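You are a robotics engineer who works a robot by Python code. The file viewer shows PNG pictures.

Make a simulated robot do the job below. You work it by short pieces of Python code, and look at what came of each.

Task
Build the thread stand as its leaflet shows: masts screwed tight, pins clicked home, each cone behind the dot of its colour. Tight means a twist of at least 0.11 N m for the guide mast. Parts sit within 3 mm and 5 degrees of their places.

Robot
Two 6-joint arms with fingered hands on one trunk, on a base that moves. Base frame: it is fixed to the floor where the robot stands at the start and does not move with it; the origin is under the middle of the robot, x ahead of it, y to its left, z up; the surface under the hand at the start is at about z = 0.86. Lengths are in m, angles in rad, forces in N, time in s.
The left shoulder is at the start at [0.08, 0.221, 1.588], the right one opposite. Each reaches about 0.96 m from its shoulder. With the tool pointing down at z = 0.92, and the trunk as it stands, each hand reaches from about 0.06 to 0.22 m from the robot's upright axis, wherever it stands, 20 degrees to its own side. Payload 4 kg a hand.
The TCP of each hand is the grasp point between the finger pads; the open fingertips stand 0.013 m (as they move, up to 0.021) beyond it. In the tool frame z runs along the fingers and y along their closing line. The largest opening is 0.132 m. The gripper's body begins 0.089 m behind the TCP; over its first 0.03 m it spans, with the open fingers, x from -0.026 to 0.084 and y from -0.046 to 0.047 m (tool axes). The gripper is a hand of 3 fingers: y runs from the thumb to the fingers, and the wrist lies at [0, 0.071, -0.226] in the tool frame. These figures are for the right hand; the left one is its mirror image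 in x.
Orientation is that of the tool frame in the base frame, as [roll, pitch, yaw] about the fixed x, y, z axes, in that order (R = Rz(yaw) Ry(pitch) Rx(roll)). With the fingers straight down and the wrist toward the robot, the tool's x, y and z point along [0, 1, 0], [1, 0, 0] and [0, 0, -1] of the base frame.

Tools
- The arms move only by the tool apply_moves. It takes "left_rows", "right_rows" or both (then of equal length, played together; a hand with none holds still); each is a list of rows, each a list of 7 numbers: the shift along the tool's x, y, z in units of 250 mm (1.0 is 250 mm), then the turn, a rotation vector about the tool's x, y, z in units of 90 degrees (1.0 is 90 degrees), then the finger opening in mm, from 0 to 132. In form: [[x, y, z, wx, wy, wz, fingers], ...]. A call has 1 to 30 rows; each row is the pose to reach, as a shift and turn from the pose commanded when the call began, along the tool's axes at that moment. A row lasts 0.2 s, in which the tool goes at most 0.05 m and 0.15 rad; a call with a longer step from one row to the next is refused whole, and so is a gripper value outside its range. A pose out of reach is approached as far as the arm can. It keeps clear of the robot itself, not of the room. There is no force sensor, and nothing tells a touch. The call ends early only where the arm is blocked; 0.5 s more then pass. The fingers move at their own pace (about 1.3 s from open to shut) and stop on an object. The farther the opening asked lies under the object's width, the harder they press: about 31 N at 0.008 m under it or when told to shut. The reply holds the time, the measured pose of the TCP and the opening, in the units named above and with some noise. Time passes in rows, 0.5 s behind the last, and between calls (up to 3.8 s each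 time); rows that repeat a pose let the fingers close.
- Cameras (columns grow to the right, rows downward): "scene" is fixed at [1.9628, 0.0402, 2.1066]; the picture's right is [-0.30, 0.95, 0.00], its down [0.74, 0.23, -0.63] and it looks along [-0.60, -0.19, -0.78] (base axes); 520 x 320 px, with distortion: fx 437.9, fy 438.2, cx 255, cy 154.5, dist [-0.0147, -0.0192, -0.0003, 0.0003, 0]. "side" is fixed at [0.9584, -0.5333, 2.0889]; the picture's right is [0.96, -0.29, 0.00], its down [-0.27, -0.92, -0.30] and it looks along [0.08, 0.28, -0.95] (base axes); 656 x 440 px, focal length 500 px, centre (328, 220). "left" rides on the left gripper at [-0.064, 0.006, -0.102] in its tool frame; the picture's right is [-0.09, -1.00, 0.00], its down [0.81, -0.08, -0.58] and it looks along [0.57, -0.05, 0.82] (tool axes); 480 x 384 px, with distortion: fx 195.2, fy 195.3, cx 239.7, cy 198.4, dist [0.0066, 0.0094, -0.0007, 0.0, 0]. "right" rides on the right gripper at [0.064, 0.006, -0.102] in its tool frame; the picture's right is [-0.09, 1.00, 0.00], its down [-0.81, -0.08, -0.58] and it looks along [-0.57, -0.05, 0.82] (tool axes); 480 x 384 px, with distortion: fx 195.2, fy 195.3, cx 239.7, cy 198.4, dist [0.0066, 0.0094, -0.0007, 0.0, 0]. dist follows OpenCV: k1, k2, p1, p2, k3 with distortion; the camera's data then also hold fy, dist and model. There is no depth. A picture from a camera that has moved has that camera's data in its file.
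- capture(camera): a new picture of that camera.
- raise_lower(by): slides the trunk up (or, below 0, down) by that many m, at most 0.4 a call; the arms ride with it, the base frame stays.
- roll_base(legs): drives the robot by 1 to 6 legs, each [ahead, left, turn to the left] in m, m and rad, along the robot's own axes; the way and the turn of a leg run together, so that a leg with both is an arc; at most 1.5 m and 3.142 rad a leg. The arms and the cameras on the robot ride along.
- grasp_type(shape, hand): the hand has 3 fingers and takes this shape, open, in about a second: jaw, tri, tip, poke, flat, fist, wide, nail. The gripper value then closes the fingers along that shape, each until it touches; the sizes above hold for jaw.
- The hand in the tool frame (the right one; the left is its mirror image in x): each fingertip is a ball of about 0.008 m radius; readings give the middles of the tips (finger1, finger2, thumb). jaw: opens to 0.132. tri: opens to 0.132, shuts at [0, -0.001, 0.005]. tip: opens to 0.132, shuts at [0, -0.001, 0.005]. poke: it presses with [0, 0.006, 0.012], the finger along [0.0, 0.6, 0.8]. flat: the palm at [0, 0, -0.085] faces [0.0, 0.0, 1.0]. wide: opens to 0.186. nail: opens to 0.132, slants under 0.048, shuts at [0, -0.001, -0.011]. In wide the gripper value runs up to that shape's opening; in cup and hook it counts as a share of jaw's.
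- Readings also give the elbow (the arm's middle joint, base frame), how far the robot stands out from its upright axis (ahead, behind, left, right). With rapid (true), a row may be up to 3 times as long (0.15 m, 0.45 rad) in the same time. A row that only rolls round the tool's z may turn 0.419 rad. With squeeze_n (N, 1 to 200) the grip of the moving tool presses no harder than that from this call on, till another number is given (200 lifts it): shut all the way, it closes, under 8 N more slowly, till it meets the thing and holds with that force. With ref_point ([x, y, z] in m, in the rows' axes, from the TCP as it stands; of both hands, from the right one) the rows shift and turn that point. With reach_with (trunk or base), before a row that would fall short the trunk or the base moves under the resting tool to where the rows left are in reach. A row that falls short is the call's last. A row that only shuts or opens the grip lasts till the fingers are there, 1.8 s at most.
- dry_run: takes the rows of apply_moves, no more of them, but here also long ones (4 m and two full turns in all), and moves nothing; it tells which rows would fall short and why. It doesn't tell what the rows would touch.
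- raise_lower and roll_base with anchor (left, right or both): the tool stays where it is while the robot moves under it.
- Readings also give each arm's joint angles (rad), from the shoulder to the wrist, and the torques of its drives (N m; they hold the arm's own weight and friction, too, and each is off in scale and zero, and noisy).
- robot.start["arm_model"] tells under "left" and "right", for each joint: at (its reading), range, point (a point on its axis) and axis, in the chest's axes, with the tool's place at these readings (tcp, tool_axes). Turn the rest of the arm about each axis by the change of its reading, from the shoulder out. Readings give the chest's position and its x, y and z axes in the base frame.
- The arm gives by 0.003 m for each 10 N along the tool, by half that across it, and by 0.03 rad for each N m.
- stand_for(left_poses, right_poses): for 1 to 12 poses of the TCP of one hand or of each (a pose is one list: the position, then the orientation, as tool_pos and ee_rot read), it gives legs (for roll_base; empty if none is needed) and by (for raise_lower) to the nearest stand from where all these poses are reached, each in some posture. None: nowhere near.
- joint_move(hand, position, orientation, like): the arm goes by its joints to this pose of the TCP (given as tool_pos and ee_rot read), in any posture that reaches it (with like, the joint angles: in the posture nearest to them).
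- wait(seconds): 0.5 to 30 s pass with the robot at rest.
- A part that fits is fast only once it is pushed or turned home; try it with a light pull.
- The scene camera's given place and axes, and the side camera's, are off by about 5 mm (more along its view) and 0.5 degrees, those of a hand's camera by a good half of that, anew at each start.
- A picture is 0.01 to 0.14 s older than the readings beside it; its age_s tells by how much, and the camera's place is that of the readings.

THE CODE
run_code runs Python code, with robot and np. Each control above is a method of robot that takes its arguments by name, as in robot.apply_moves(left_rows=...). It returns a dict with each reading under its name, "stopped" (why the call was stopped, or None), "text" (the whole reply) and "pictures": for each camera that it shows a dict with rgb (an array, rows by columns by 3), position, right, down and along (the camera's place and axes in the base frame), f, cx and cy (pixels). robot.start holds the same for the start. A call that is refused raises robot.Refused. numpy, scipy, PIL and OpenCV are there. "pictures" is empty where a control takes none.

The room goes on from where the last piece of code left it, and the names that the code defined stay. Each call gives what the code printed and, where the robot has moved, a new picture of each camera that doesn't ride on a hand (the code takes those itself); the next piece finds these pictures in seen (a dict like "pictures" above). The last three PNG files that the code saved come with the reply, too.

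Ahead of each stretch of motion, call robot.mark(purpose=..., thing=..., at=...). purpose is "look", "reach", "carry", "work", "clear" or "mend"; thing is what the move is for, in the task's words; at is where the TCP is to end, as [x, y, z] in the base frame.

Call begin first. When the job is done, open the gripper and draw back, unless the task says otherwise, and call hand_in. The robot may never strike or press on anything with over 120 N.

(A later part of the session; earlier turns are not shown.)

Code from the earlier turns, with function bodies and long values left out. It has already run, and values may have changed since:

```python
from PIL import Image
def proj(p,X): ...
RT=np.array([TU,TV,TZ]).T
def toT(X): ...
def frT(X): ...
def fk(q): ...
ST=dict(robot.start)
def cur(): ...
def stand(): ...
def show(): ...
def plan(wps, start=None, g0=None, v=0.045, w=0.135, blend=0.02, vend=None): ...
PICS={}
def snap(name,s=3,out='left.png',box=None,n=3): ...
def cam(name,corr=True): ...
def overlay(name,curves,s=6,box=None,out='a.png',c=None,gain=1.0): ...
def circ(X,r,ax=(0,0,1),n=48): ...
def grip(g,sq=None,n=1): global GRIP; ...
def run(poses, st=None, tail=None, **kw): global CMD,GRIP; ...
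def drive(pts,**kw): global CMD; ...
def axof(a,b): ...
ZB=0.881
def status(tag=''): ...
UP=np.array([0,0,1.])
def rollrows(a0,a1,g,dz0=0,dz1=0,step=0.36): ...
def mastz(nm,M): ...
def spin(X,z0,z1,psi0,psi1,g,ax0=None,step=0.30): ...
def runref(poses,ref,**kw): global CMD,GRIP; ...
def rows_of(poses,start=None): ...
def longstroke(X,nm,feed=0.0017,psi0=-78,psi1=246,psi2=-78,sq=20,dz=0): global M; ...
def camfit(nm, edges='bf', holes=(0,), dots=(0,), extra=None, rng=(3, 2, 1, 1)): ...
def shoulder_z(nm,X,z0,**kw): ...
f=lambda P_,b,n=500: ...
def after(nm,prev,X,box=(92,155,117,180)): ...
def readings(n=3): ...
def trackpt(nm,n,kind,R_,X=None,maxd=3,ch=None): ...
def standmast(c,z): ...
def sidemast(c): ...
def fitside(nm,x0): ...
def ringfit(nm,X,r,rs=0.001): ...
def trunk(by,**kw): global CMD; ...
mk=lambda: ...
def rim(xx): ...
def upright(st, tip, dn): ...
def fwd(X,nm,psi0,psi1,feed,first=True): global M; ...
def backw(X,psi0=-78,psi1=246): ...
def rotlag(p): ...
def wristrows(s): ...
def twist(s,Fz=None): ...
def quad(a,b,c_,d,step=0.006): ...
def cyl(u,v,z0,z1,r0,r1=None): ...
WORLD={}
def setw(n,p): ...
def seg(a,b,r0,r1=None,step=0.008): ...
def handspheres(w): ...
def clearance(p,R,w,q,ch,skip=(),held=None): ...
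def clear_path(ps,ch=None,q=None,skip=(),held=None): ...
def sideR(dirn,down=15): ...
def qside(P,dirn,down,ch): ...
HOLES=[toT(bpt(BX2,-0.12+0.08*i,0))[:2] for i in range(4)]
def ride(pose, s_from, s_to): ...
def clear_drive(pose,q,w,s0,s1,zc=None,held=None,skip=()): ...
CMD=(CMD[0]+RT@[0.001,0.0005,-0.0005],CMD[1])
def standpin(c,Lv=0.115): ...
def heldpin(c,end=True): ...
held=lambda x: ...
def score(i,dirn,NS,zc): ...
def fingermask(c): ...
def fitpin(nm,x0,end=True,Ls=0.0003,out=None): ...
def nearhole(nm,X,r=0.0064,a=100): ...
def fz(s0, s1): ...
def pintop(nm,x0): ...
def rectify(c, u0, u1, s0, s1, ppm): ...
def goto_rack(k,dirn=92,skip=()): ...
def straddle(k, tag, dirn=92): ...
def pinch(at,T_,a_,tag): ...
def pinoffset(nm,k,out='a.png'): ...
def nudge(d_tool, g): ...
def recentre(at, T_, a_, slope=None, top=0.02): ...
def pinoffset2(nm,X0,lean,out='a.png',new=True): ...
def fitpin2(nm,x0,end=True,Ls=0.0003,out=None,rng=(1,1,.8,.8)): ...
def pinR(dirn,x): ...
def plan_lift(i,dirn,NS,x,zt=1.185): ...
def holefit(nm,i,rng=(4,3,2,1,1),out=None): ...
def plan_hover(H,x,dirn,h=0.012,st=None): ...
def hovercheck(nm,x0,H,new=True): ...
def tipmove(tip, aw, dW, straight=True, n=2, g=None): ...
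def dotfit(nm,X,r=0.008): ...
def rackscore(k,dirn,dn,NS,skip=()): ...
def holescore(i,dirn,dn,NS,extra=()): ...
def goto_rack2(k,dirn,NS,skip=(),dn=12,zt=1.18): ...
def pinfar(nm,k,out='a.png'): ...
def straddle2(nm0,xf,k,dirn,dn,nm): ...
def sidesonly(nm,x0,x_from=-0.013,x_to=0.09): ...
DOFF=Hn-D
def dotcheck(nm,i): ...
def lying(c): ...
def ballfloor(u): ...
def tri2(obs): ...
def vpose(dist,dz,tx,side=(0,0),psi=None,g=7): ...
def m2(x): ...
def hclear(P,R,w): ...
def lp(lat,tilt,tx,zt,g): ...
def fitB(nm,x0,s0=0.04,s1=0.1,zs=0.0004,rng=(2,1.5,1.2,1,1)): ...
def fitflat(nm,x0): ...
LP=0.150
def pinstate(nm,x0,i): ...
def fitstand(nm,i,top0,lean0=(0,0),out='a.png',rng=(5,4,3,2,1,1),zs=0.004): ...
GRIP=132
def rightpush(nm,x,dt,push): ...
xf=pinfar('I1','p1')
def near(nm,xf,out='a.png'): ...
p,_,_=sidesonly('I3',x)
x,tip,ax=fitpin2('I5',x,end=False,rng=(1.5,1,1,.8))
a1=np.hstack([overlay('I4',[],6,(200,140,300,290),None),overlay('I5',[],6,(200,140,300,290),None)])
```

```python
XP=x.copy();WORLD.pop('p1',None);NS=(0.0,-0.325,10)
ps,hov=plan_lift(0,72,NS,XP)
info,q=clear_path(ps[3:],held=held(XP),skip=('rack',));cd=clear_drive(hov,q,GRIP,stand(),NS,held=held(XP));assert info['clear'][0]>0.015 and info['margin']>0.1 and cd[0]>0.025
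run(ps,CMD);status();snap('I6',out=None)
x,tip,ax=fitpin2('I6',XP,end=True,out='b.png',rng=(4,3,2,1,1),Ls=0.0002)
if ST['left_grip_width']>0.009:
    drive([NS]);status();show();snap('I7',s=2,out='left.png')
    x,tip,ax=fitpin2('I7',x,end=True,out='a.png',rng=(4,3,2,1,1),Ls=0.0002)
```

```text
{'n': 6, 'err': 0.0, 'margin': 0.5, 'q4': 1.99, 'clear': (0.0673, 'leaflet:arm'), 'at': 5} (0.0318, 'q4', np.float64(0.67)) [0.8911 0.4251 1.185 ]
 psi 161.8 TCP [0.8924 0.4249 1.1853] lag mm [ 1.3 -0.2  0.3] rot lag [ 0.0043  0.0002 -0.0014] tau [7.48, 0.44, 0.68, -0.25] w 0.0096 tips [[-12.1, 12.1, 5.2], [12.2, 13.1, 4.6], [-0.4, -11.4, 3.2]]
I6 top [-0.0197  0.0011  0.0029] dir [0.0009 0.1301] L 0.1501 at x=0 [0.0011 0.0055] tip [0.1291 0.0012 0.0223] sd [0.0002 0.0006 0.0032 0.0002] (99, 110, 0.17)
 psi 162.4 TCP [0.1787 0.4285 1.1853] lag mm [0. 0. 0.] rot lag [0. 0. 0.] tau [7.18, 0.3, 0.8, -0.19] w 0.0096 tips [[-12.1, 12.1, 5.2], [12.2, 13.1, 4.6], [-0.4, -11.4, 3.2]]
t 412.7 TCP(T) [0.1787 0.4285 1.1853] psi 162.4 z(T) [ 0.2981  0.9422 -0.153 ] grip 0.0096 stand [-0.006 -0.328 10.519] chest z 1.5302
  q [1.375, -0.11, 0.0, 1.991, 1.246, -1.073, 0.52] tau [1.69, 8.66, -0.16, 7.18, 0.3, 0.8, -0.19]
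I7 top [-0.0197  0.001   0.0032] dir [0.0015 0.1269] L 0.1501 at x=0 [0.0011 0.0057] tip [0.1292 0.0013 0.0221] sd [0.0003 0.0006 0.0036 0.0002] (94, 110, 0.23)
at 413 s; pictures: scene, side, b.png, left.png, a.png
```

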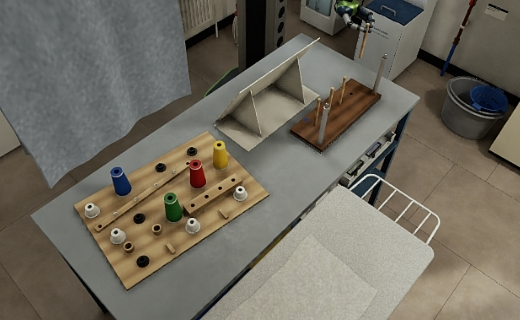

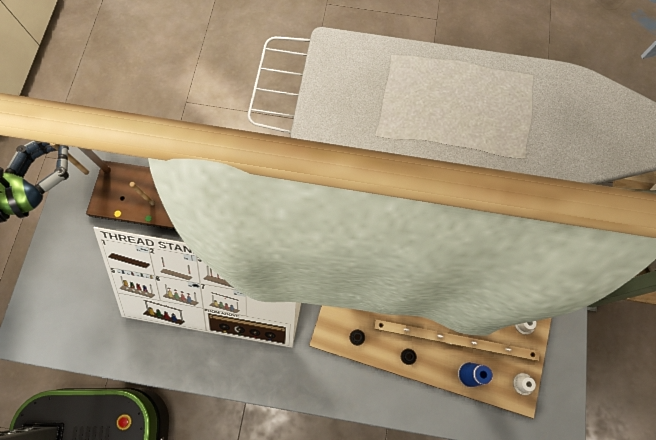

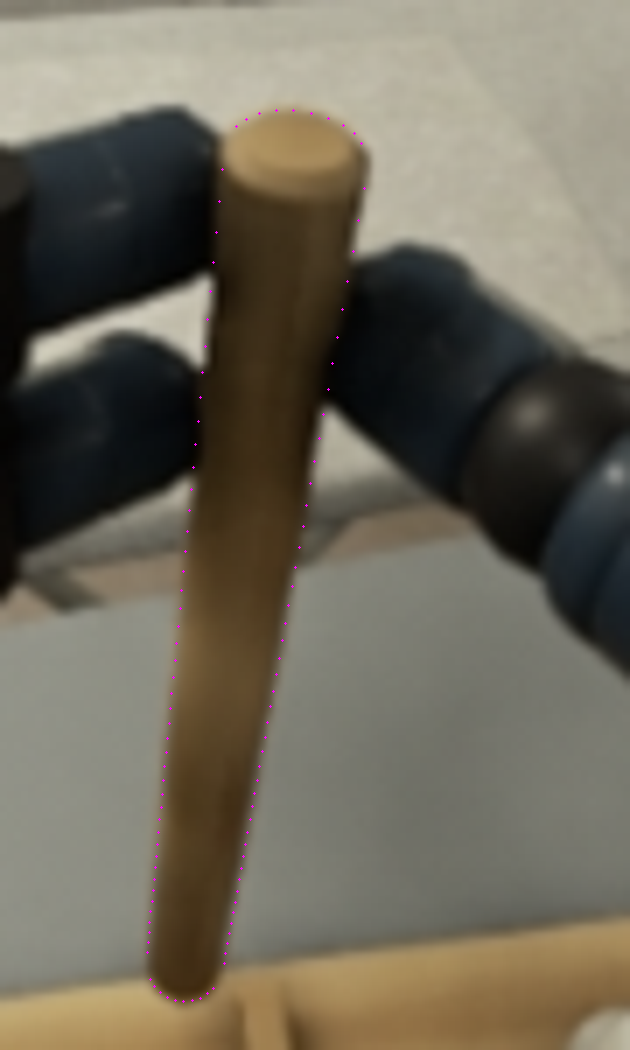

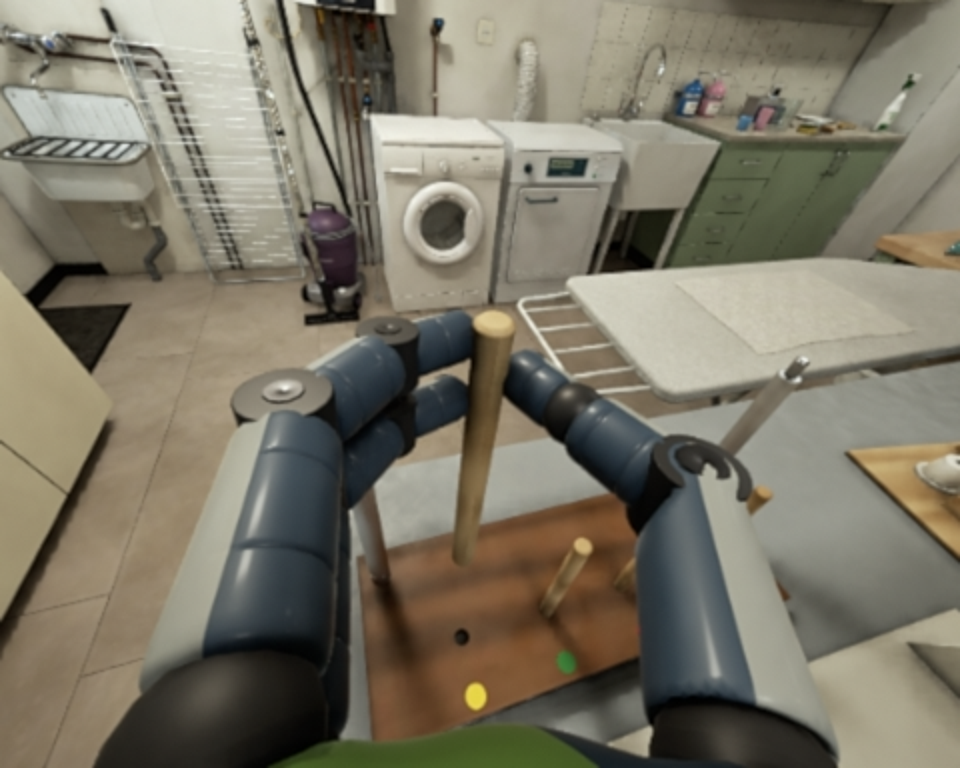

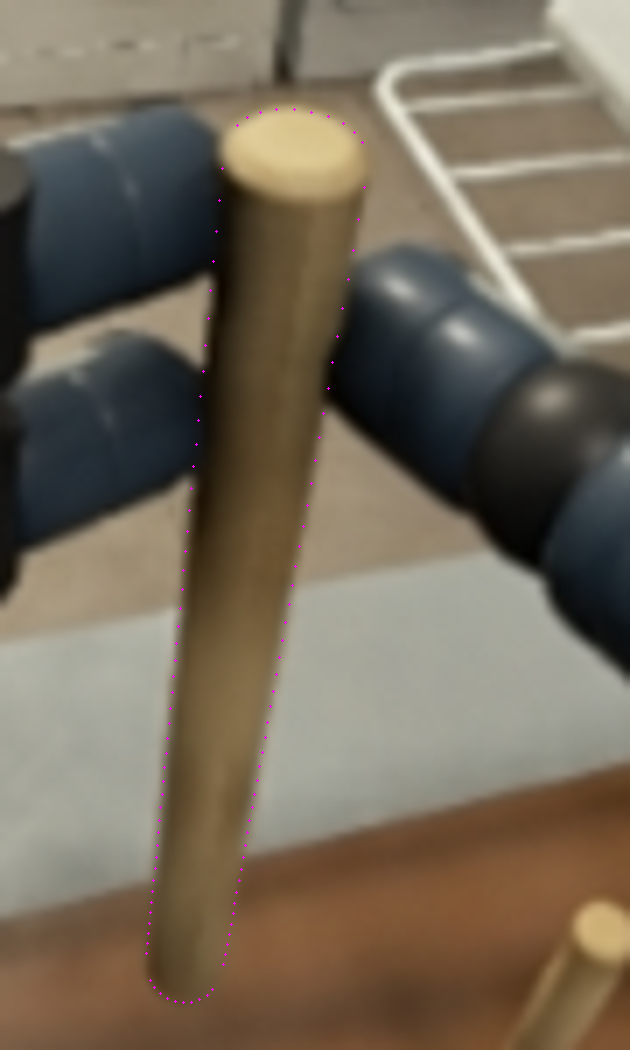

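```python
import inspect
XP=x.copy()
H1_=holefit('I7',0)
D,r,info=dotfit('I7',frT([*HOLES[0],ZB])-DOFF);print('from dot',toT(D+DOFF),r,info)
c=cam('I7');uv=proj(c,H1_).astype(int);print(uv)
overlay('I7',[circ(H1_,0.0064),circ(D,r)],8,(uv[0]-40,uv[1]-40,uv[0]+40,uv[1]+40),'a.png',gain=1.4)
def plan_hover(H,x,dirn,h=0.012,st=None):
    st=st or CMD
    R,ax=pinR(dirn,x);tipT=np.array(x[:3])+ax*x[5]
    P=H+h*UP-R@tipT
    ps=plan([(P+0.07*UP,R,GRIP),(P,R,GRIP)],start=st,v=0.04,blend=0.02)
    print(clear_path(ps,held=held(x))[0]);return ps
ps=plan_hover(D+DOFF,XP,72);print(len(ps),toT(ps[-1][0]))
Image.fromarray(PICS['I7']['rgb']).resize((960,768)).save('b.png')
```

```text
hole 1 [0.1861 0.434  0.881 ] vs [0.1861 0.4337] (28, 28, 0.17)
from dot [0.1861 0.4342 0.881 ] 0.008219781155845879 (32, 32, 0.08)
[230 318]
{'n': 6, 'err': 0.0, 'margin': 0.51, 'q4': 1.47, 'clear': (0.0063, 'board'), 'at': 5}
6 [0.1854 0.4285 1.0239]
at 413 s; pictures: a.png, b.png
```

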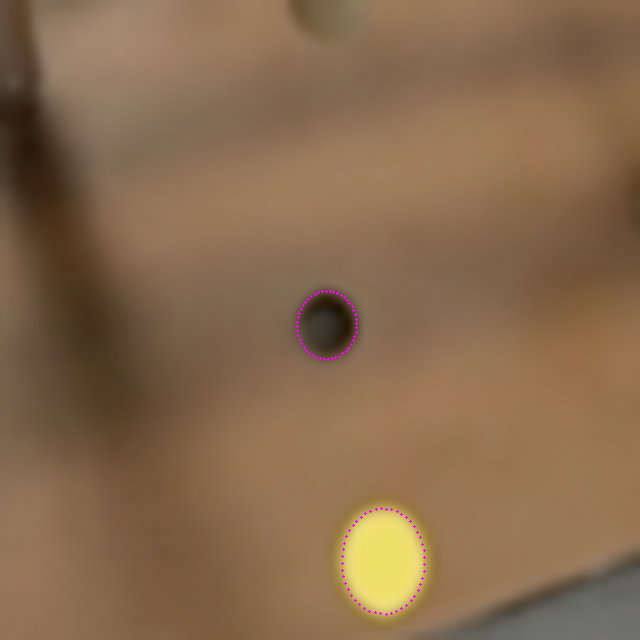

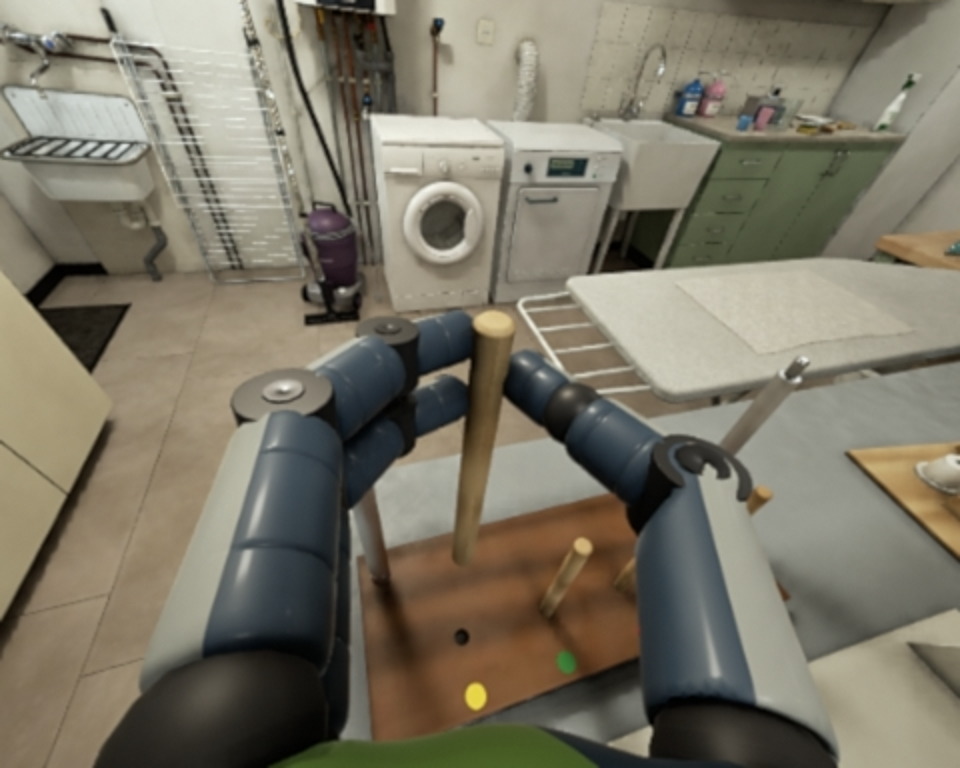

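```python
H1_=D+DOFF
robot.mark(purpose="carry",thing="pin",at=list(map(float,ps[-1][0])))
run(ps,CMD);status()
x,tip,ax,Hn,tw,aw=hovercheck('I8',XP,H1_);print(x)
xs,tips,axs_=x,tip,ax;FREE=dict(ST)
e=dotcheck('I8b',0)
```

```text
psi 161.8 TCP [0.1831 0.43   1.0247] lag mm [-2.3  1.5  0.8] rot lag [ 0.0004 -0.     -0.0039] tau [6.86, 0.34, 0.21, -0.22] w 0.0095 tips [[-11.7, 11.6, 4.3], [12.2, 13.1, 4.6], [-0.4, -11.4, 3.2]]
I8 top [-0.0192  0.0006  0.0036] dir [0.0132 0.1495] L 0.1501 at x=0 [0.0008 0.0065] tip [0.1293 0.0025 0.0258] sd [0.0003 0.0007 0.0039 0.0003] (89, 110, 0.31)
tip [0.1843 0.439  0.8923] axis [-0.0043  0.0246 -0.9997] hole [0.1854 0.4356 0.881 ] (20, 20, 0.15) err(T) [ 0.0011 -0.0034 -0.0113]
[-0.0192  0.0006  0.0036  0.0132  0.1495  0.1501]
tip [0.1843 0.439  0.8923] [-0.0043  0.0246 -0.9997] err [ 0.0011 -0.0032 -0.0113] (32, 32, 0.12)
at 414 s; pictures: scene, side, a.png
```

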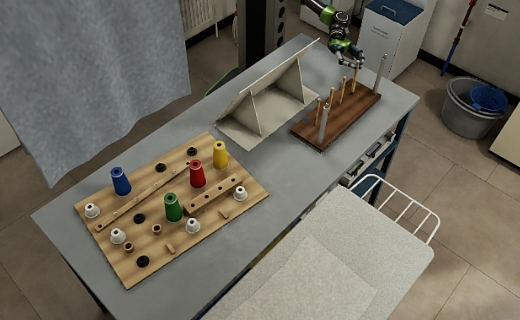

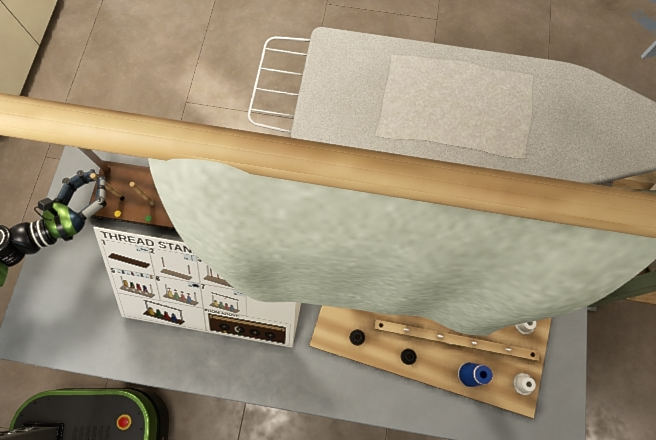

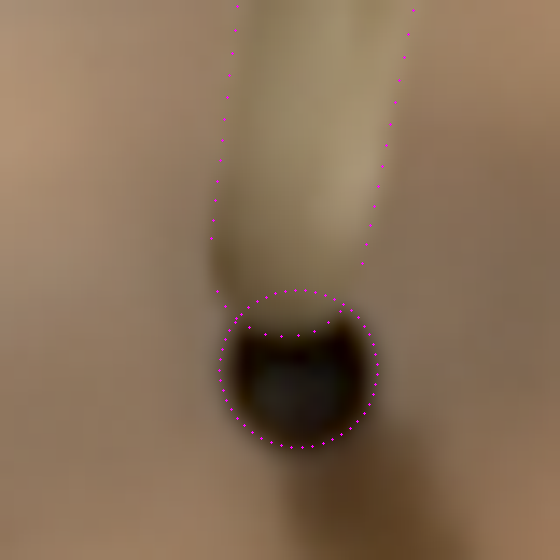

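```python
ps=tipmove(tip,aw,e+np.array([0,0,0.0035]),True,2)
robot.mark(purpose="carry",thing="pin",at=list(map(float,ps[-1][0])))
run(ps,CMD);status()
x,tip,ax,Hn,tw,aw=hovercheck('I9',x,H1_);print(x,'Fz',fz(FREE,ST))
e=dotcheck('I9b',0)
```

```text
psi 161.8 TCP [0.1857 0.4305 1.0159] lag mm [-0.2  1.9 -0.5] rot lag [ 0.0012  0.0006 -0.0042] tau [6.28, 0.47, 0.16, -0.28] w 0.0096 tips [[-11.7, 11.6, 4.3], [12.2, 13.1, 4.6], [-0.4, -11.4, 3.2]]
I9 top [-0.0192  0.0002  0.0033] dir [0.0135 0.1554] L 0.1501 at x=0 [0.0005 0.0063] tip [0.1291 0.0022 0.0264] sd [0.0003 0.0006 0.0034 0.0003] (93, 110, 0.27)
tip [0.1873 0.4372 0.884 ] axis [ 0.0015  0.0075 -1.    ] hole [0.1856 0.4351 0.881 ] (20, 20, 0.19) err(T) [-0.0017 -0.0021 -0.003 ]
[-0.0192  0.0002  0.0033  0.0135  0.1554  0.1501] Fz -0.2854404837031037
tip [0.1869 0.4367 0.8839] [-0.0001  0.0019 -1.    ] err [-0.0013 -0.0013 -0.0029] (32, 32, 0.09)
at 415 s; pictures: scene, side, a.png
```

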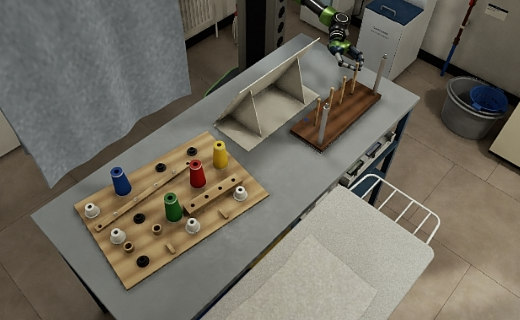

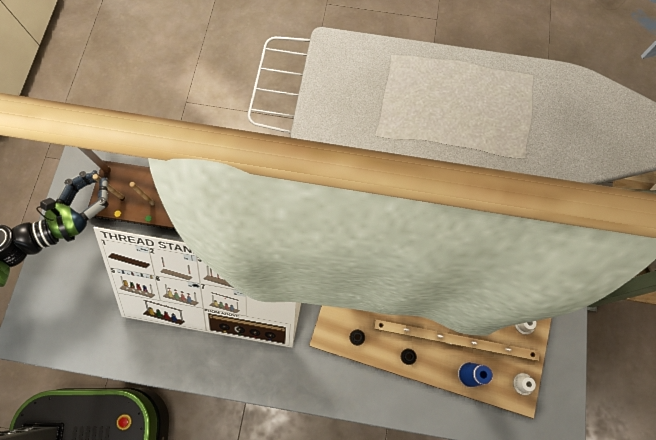

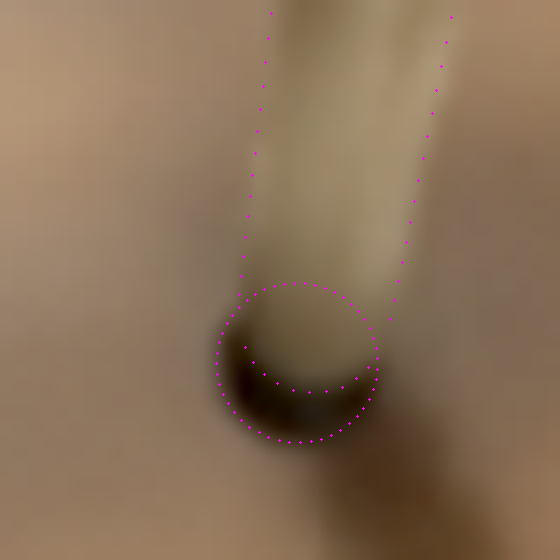

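```python
xs,tips,axs_=x,tip,ax
ps=tipmove(tip,aw,RT@np.array([-0.0015,-0.0019,-0.0018]),True,1)
run(ps,CMD);status()
x,tip,ax,Hn,tw,aw=hovercheck('I10',x,H1_);print(x,'Fz',fz(FREE,ST))
e=dotcheck('I10b',0)
```

```text
psi 161.8 TCP [0.1859 0.4279 1.0149] lag mm [1.3 0.3 0.3] rot lag [ 0.0033  0.0064 -0.0037] tau [7.16, 0.4, 0.03, -0.3] w 0.0096 tips [[-11.7, 11.6, 4.3], [12.2, 13.1, 4.6], [-0.4, -11.4, 3.2]]
I10 top [-0.019   0.0002  0.0037] dir [0.0158 0.1413] L 0.1501 at x=0 [0.0005 0.0064] tip [0.1296 0.0025 0.0247] sd [0.0003 0.0006 0.0036 0.0003] (94, 110, 0.35)
tip [0.1855 0.4326 0.8824] axis [-0.0118 -0.0108 -0.9999] hole [0.1858 0.4353 0.881 ] (20, 20, 0.41) err(T) [ 0.0003  0.0026 -0.0014]
[-0.019   0.0002  0.0037  0.0158  0.1413  0.1501] Fz -0.5457161636680171
tip [0.1863 0.4342 0.8826] [-0.0054  0.0015 -1.    ] err [ 0.0001  0.0005 -0.0016] (32, 32, 0.09)
at 416 s; pictures: scene, side, a.png
```

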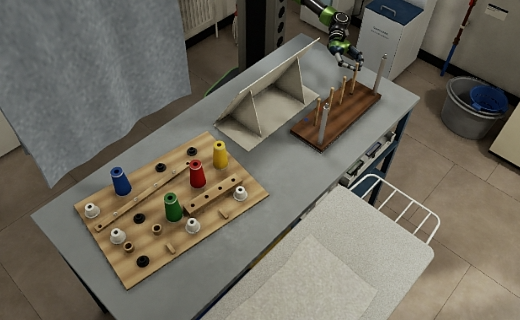

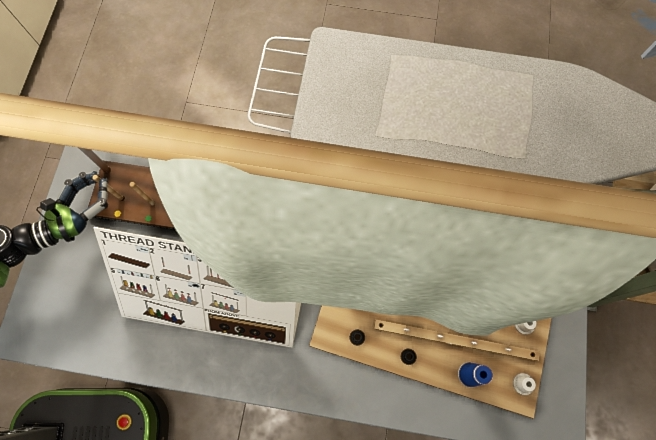

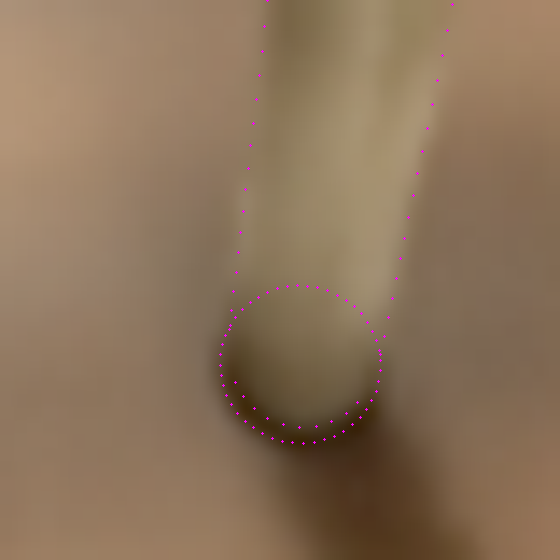

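```python
robot.mark(purpose="work",thing="pin",at=list(map(float,CMD[0]-0.017*UP)))
run([(CMD[0]-0.0025*UP,CMD[1],GRIP),(CMD[0]-0.005*UP,CMD[1],GRIP)],CMD);status()
x,dt=pinstate('I11',x,0)
```

```text
psi 161.8 TCP [0.1848 0.4283 1.0108] lag mm [0.2 0.6 1.2] rot lag [ 0.0038  0.0082 -0.0028] tau [6.68, 0.5, 0.05, -0.3] w 0.0096 tips [[-11.7, 11.6, 4.3], [12.2, 13.1, 4.6], [-0.4, -11.4, 3.2]]
I11 top [-0.0191  0.0004  0.0035] dir [0.0105 0.1517] L 0.1501 at x=0 [0.0006 0.0064] tip [0.1293 0.002  0.026 ] sd [0.0003 0.0007 0.0136 0.0003] (80, 100, 0.23)
   top(T) [0.1858 0.4337 1.0287] top-hole [ 0.0004 -0.001   0.1477] axis [-0.0043 -0.0016 -1.    ] Fz -0.7
at 417 s; pictures: scene, side, a.png
```

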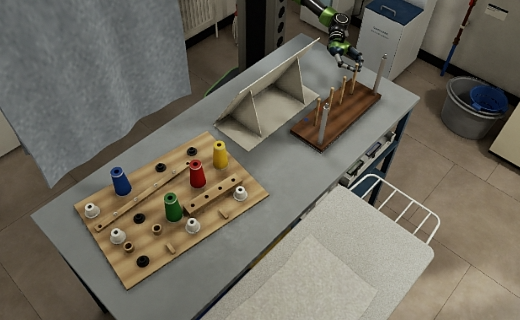

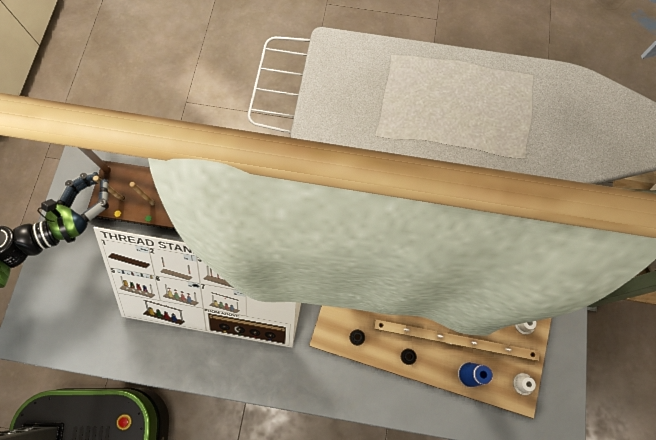

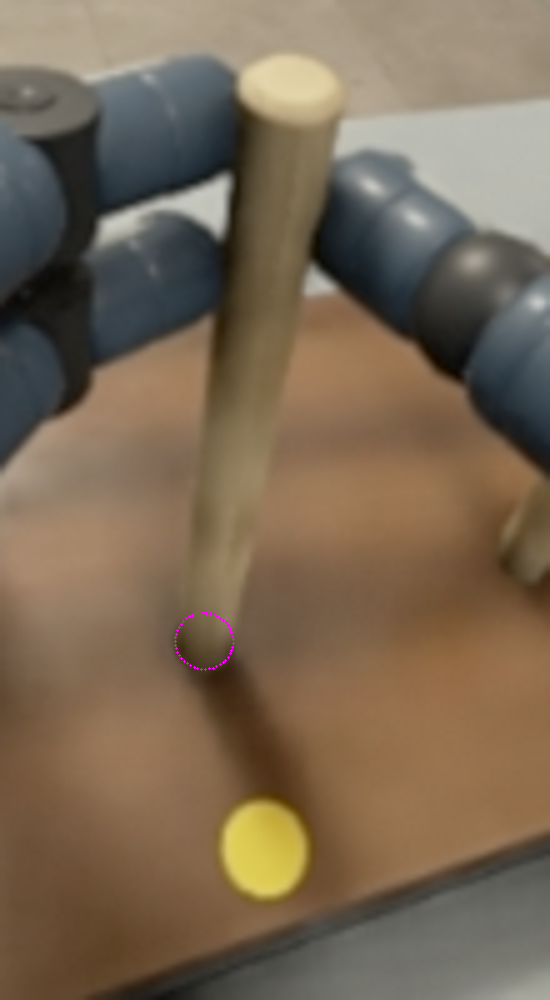

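```python
run([(CMD[0]-0.003*UP,CMD[1],GRIP),(CMD[0]-0.0065*UP,CMD[1],GRIP)],CMD);status()
x,dt=pinstate('I12',x,0)
```

```text
psi 161.8 TCP [0.1844 0.4282 1.0067] lag mm [-0.2  0.5  3.6] rot lag [ 0.009   0.0042 -0.0036] tau [4.61, 0.12, 0.18, 0.1] w 0.0096 tips [[-11.7, 11.6, 4.3], [12.2, 13.1, 4.6], [-0.4, -11.4, 3.2]]
I12 top [-0.0194  0.0004  0.0033] dir [0.0044 0.1544] L 0.1501 at x=0 [0.0005 0.0063] tip [0.129  0.0011 0.0263] sd [0.0003 0.0007 0.0134 0.0003] (81, 100, 0.25)
   top(T) [0.1851 0.4343 1.0245] top-hole [-0.0005 -0.0008  0.1435] axis [ 0.0049  0.0018 -1.    ] Fz 3.0
at 417 s; pictures: scene, side, a.png
```

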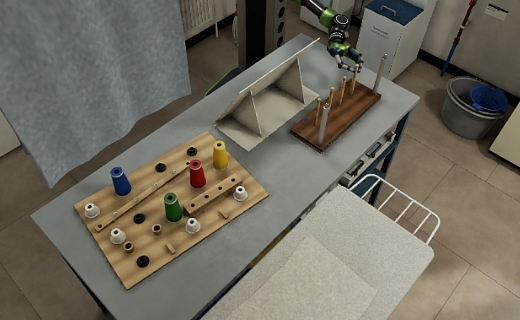

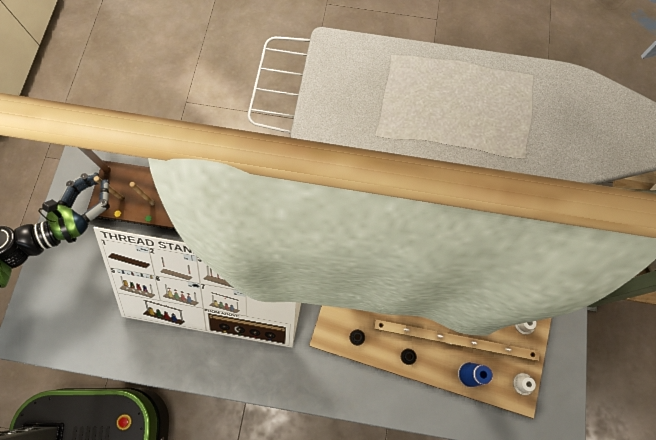

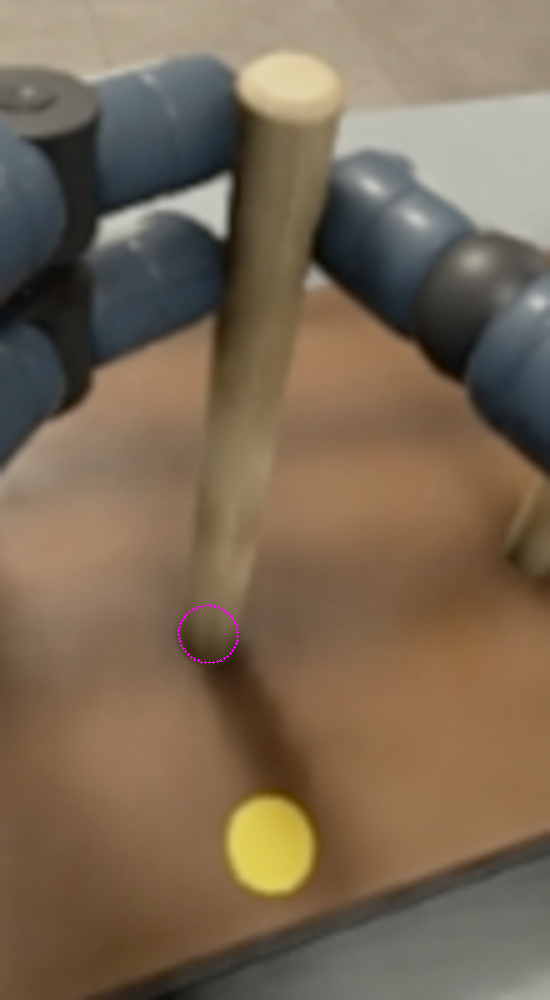

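```python
run([(CMD[0]-0.003*UP,CMD[1],GRIP)],CMD);status()
x,dt=pinstate('I13',x,0)
```

```text
psi 161.8 TCP [0.1852 0.4295 1.0035] lag mm [0.6 1.8 3.4] rot lag [ 0.009   0.0042 -0.0036] tau [4.48, -0.06, 0.29, 0.11] w 0.0096 tips [[-11.7, 11.6, 4.3], [12.2, 13.1, 4.6], [-0.4, -11.4, 3.2]]
I13 top [-0.0197  0.0004  0.0029] dir [0.0051 0.1602] L 0.1501 at x=0 [0.0005 0.0061] tip [0.1286 0.0012 0.0267] sd [0.0003 0.0007 0.014  0.0003] (80, 100, 0.25)
   top(T) [0.1855 0.4339 1.0215] top-hole [-0.0002 -0.0012  0.1405] axis [ 0.0047  0.0083 -1.    ] Fz 3.7
at 418 s; pictures: scene, side, a.png
```

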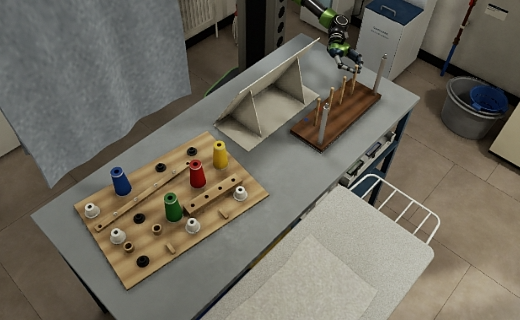

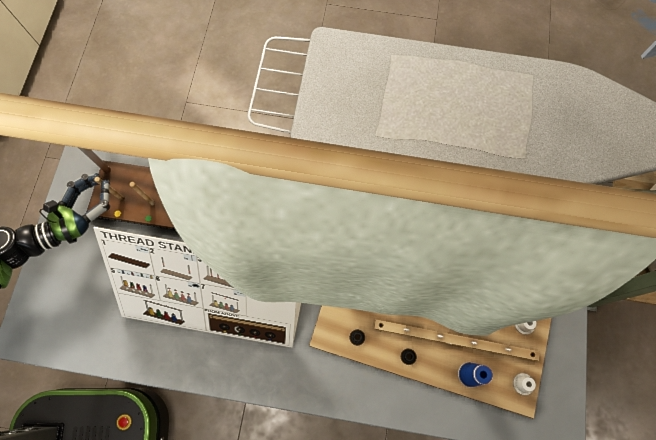

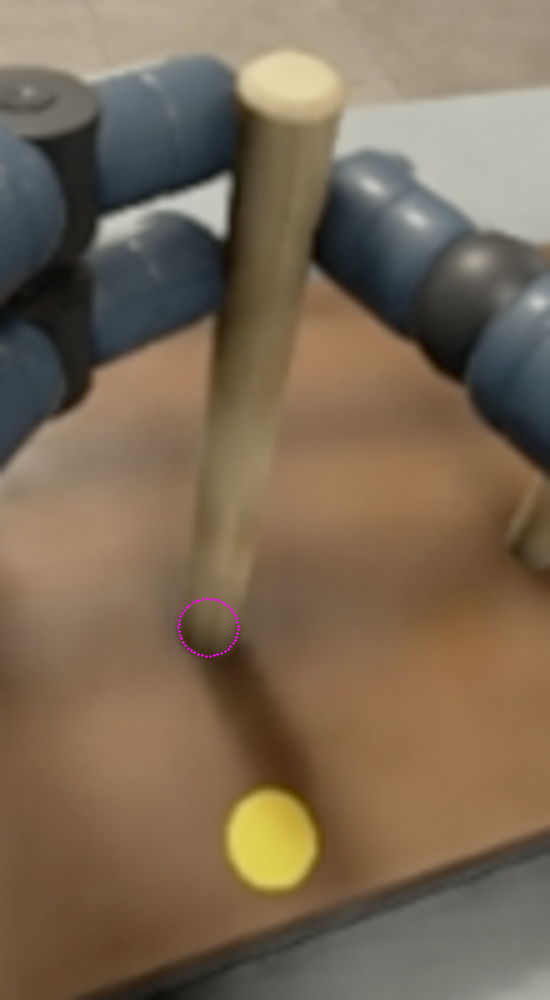

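```python
grip(3.5);status()
x,dt=pinstate('I14',x,0)
```

```text
psi 161.8 TCP [0.1852 0.4294 1.0032] lag mm [0.5 1.7 3.1] rot lag [ 0.009   0.0042 -0.0036] tau [4.47, -0.11, 0.18, 0.23] w 0.01 tips [[-11.7, 11.5, 4.1], [12.2, 12.1, 5.6], [0.0, -9.8, 3.1]]
I14 top [-0.0195  0.0009  0.002 ] dir [0.0027 0.1624] L 0.1501 at x=0 [0.0009 0.0051] tip [0.1287 0.0013 0.0261] sd [0.0003 0.0007 0.0135 0.0003] (73, 100, 0.25)
   top(T) [0.1848 0.433  1.0211] top-hole [-0.0009 -0.0021  0.1401] axis [ 0.0073  0.0097 -0.9999] Fz 4.4
at 419 s; pictures: scene, side, a.png
```

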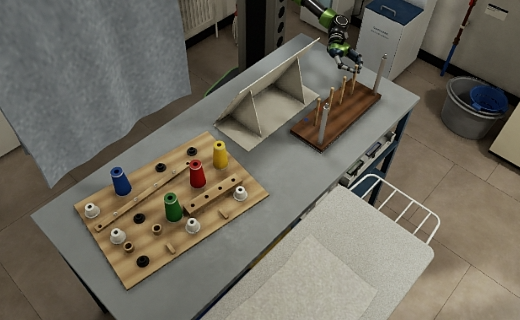

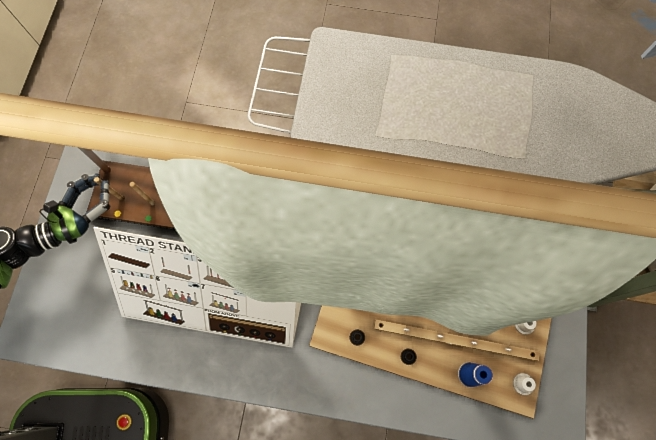

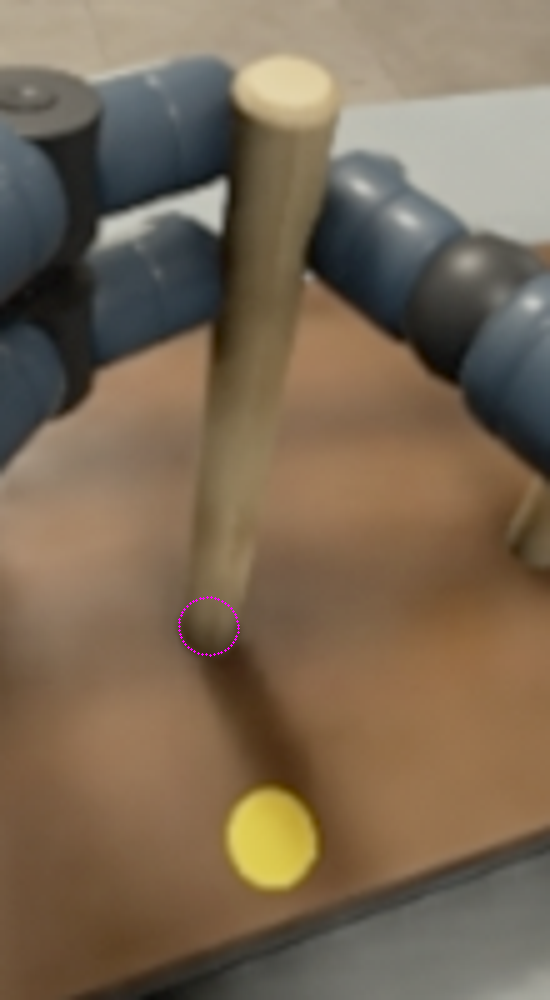

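```python
lat=RT@np.array([0.0005,0.001,0])
robot.mark(purpose="work",thing="pin",at=list(map(float,CMD[0]-0.006*UP)))
run([(CMD[0]+lat-0.004*UP,CMD[1],GRIP),(CMD[0]+lat-0.008*UP,CMD[1],GRIP),(CMD[0]+lat-0.011*UP,CMD[1],GRIP)],CMD);status()
x,dt=pinstate('I15',x,0)
```

```text
psi 161.8 TCP [0.1843 0.4313 0.9964] lag mm [-0.8  2.6  7.3] rot lag [ 0.0145  0.0055 -0.0038] tau [0.05, -1.01, 0.59, 0.96] w 0.01 tips [[-11.7, 11.5, 4.1], [12.0, 11.9, 4.1], [0.0, -9.8, 3.1]]
I15 top [-0.0204  0.001   0.0015] dir [-0.0038  0.1464] L 0.1501 at x=0 [0.001  0.0045] tip [0.1281 0.0005 0.0233] sd [0.0003 0.0007 0.0126 0.0003] (78, 100, 0.25)
   top(T) [0.1839 0.435  1.0153] top-hole [-0.0011 -0.      0.1343] axis [ 0.0093 -0.0017 -1.    ] Fz 12.2
at 420 s; pictures: scene, side, a.png
```

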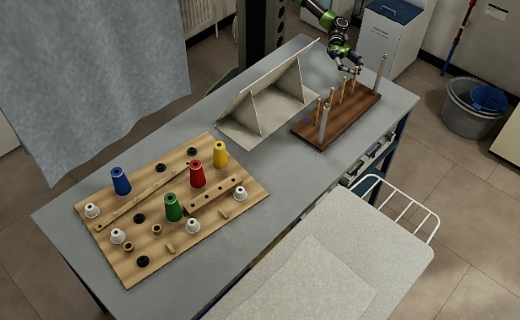

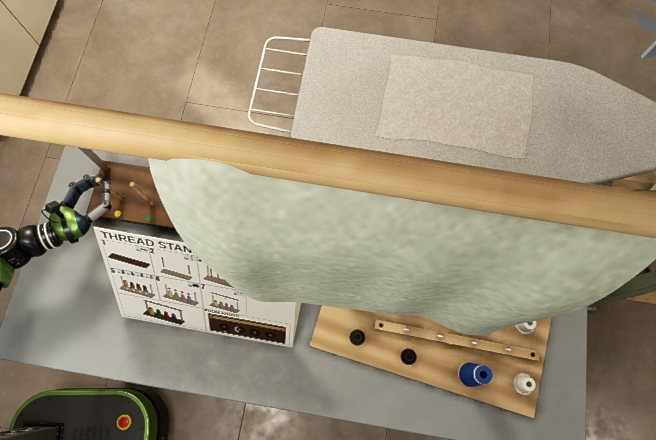

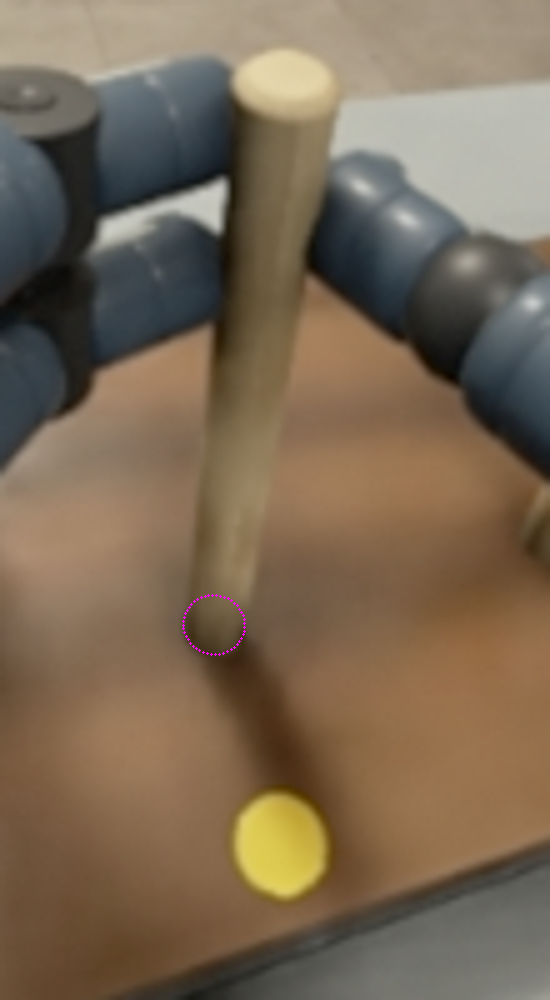

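```python
run([(CMD[0]-0.004*UP,CMD[1],GRIP)],CMD);status()
x,dt=pinstate('I16',x,0)
```

```text
psi 161.9 TCP [0.1843 0.4314 0.996 ] lag mm [-0.9  2.7 10.9] rot lag [ 0.0182  0.0038 -0.0017] tau [-2.25, -1.55, 0.81, 1.45] w 0.01 tips [[-11.7, 11.5, 4.1], [12.0, 11.9, 4.1], [0.0, -9.8, 3.1]]
I16 top [-0.0209  0.0011  0.0014] dir [-0.006   0.1432] L 0.1501 at x=0 [0.001  0.0044] tip [0.1277 0.0002 0.0226] sd [0.0003 0.0007 0.0127 0.0003] (78, 100, 0.23)
   top(T) [0.1844 0.4358 1.0156] top-hole [-0.0014 -0.0001  0.1346] axis [ 0.0108 -0.0002 -0.9999] Fz 16.9
at 420 s; pictures: scene, side, a.png
```

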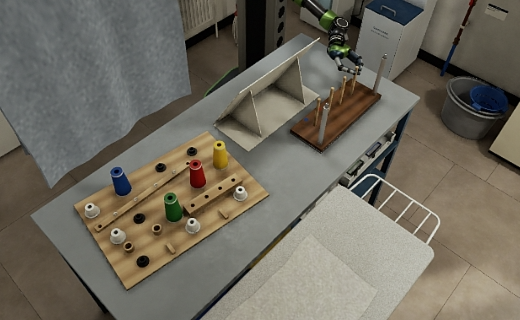

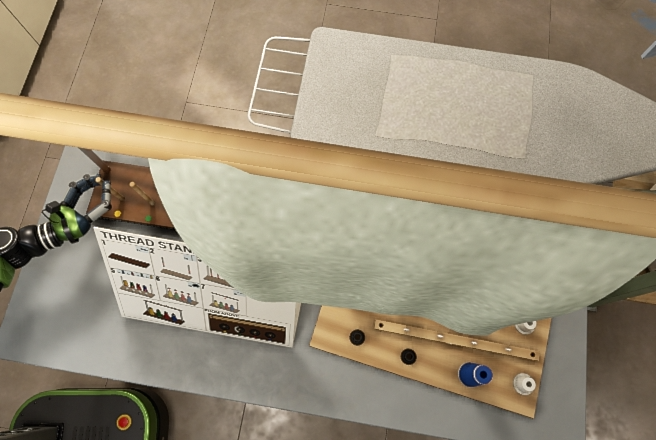

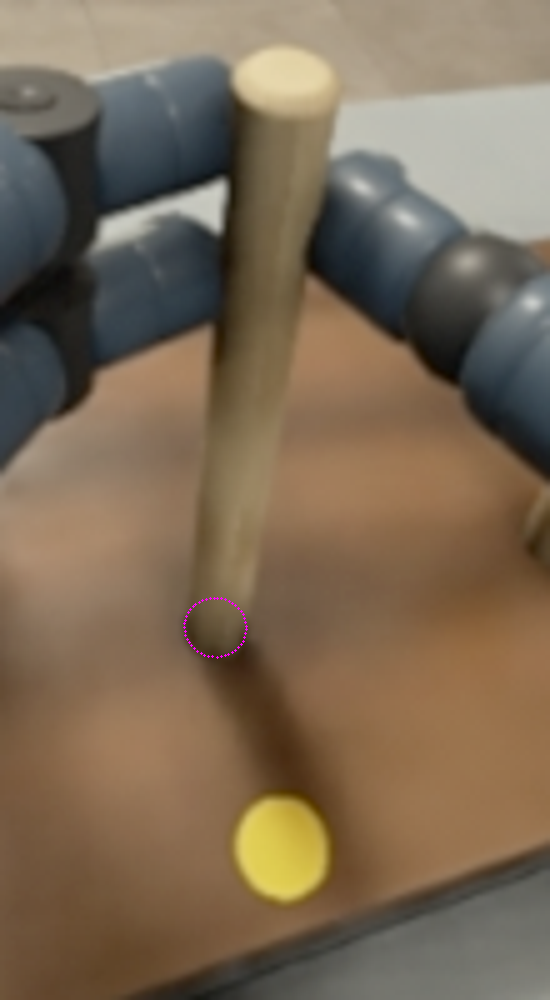

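```python
lat=RT@np.array([0.001,0.0,0])
robot.mark(purpose="work",thing="pin",at=list(map(float,cur()[0])))
run([(CMD[0]+lat*0.5+0.008*UP,CMD[1],GRIP),(CMD[0]+lat+0.016*UP,CMD[1],GRIP)],CMD);status()
x,dt=pinstate('I17',x,0)
```

```text
psi 161.7 TCP [0.1844 0.4309 0.9988] lag mm [-1.7  2.2 -2.3] rot lag [-0.0008  0.0062 -0.0046] tau [11.54, 1.39, -0.39, -1.04] w 0.01 tips [[-11.7, 11.5, 4.1], [12.0, 11.9, 4.1], [0.0, -9.8, 3.1]]
I17 top [-0.0207  0.0009  0.0006] dir [0.0029 0.1714] L 0.1501 at x=0 [0.001  0.0041] tip [0.1272 0.0013 0.0259] sd [0.001  0.0007 0.0139 0.0003] (67, 100, 0.27)
   top(T) [0.1848 0.4345 1.0185] top-hole [-0.0008 -0.0008  0.1375] axis [ 0.009   0.0078 -0.9999] Fz -8.7
at 421 s; pictures: scene, side, a.png
```

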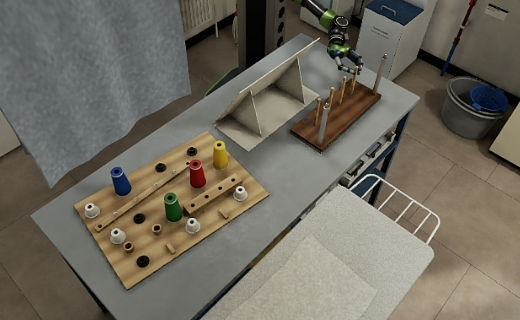

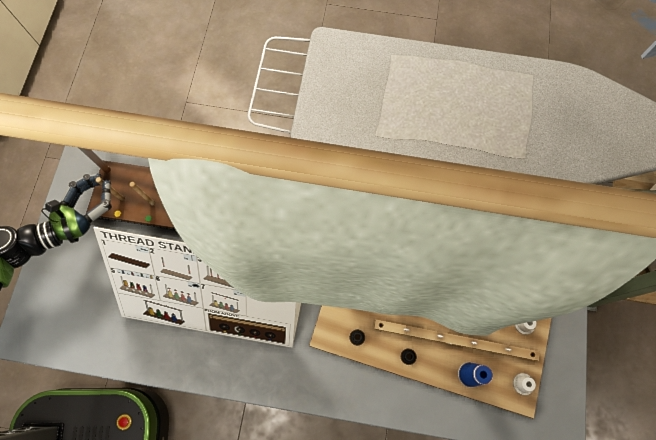

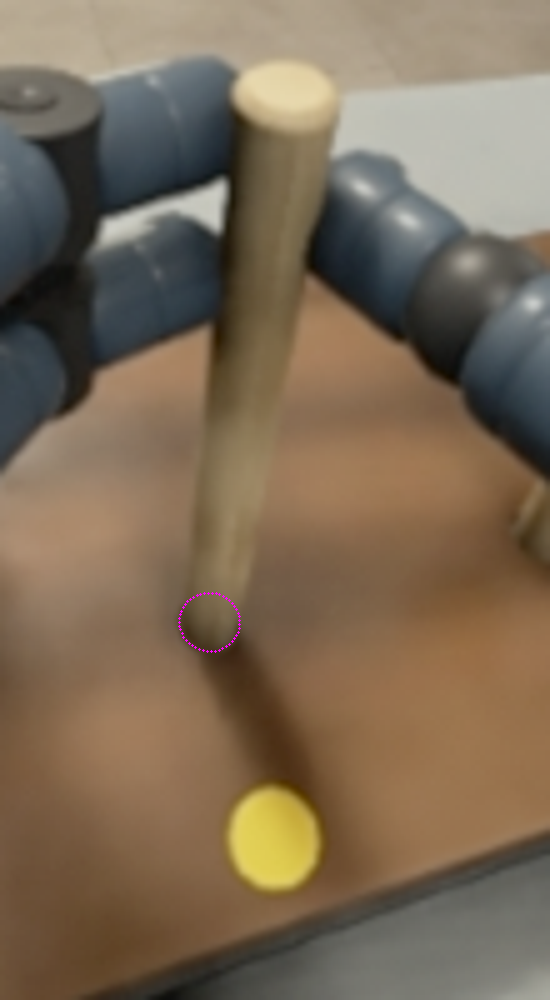

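```python
robot.mark(purpose="clear",thing="pin",at=list(map(float,cur()[0])))
run([(CMD[0]-0.0065*UP,CMD[1],GRIP)],CMD,tail=26);status()
snap('I18',out=None)
c=cam('I18');t1,H1n=fitstand('I18',0,c['t']+c['R']@x[:3])
print({k:(len(v) if hasattr(v,'__len__') else v) for k,v in WORLD.items()})
```

```text
psi 161.9 TCP [0.1847 0.4291 0.9938] lag mm [-1.4  0.5 -0.8] rot lag [ 0.0051  0.0053 -0.0026] tau [6.56, 0.37, 0.02, -0.22] w 0.026 tips [[-12.5, 21.1, 5.9], [11.4, 20.4, 4.7], [0.9, -20.6, 4.5]]
top [0.1852 0.4326 1.0169] top-hole [-0.0004 -0.0018  0.1359] length above 0.1359 [0.0004 0.0004 0.0003] (107, 110, 0.33) in tool [-0.0234  0.0012  0.    ]
{'leaflet': <scipy.spatial._ckdtree.cKDTree object at 0x7f92cc93eb90>, 'mast1': <scipy.spatial._ckdtree.cKDTree object at 0x7f92cc93c430>, 'mast2': <scipy.spatial._ckdtree.cKDTree object at 0x7f92cc93c4a0>, 'yel': <scipy.spatial._ckdtree.cKDTree object at 0x7f92cc93c890>, 'red': <scipy.spatial._ckdtree.cKDTree object at 0x7f92cc93c820>, 'grn': <scipy.spatial._ckdtree.cKDTree object at 0x7f92cc93c7b0>, 'blu': <scipy.spatial._ckdtree.cKDTree object at 0x7f92cc93c900>, 'w1': <scipy.spatial._ckdtree.cKDTree object at 0x7f92cc93c9e0>, 'w2': <scipy.spatial._ckdtree.cKDTree object at 0x7f92cc93ca50>, 'w3': <scipy.spatial._ckdtree.cKDTree object at 0x7f92cc93cac0>, 'w4': <scipy.spatial._ckdtree.cKDTree object at 0x7f92cc93cb30>, 'rack': <scipy.spatial._ckdtree.cKDTree object at 0x7f92cc93cba0>, 'q4': <scipy.spatial._ckdtree.cKDTree object at 0x7f92cc93db60>, 'q3': <scipy.spatial._ckdtree.cKDTree object at 0x7f92cc93ec00>, 'board': <scipy.spatial._ckdtree.cKDTree object at 0x7f92cc93f990>, 'q2': <scipy.spatial._ckdtree.cKDTree object at 0x7f92cc8199a0>}
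at 422 s; pictures: scene, side, a.png
```

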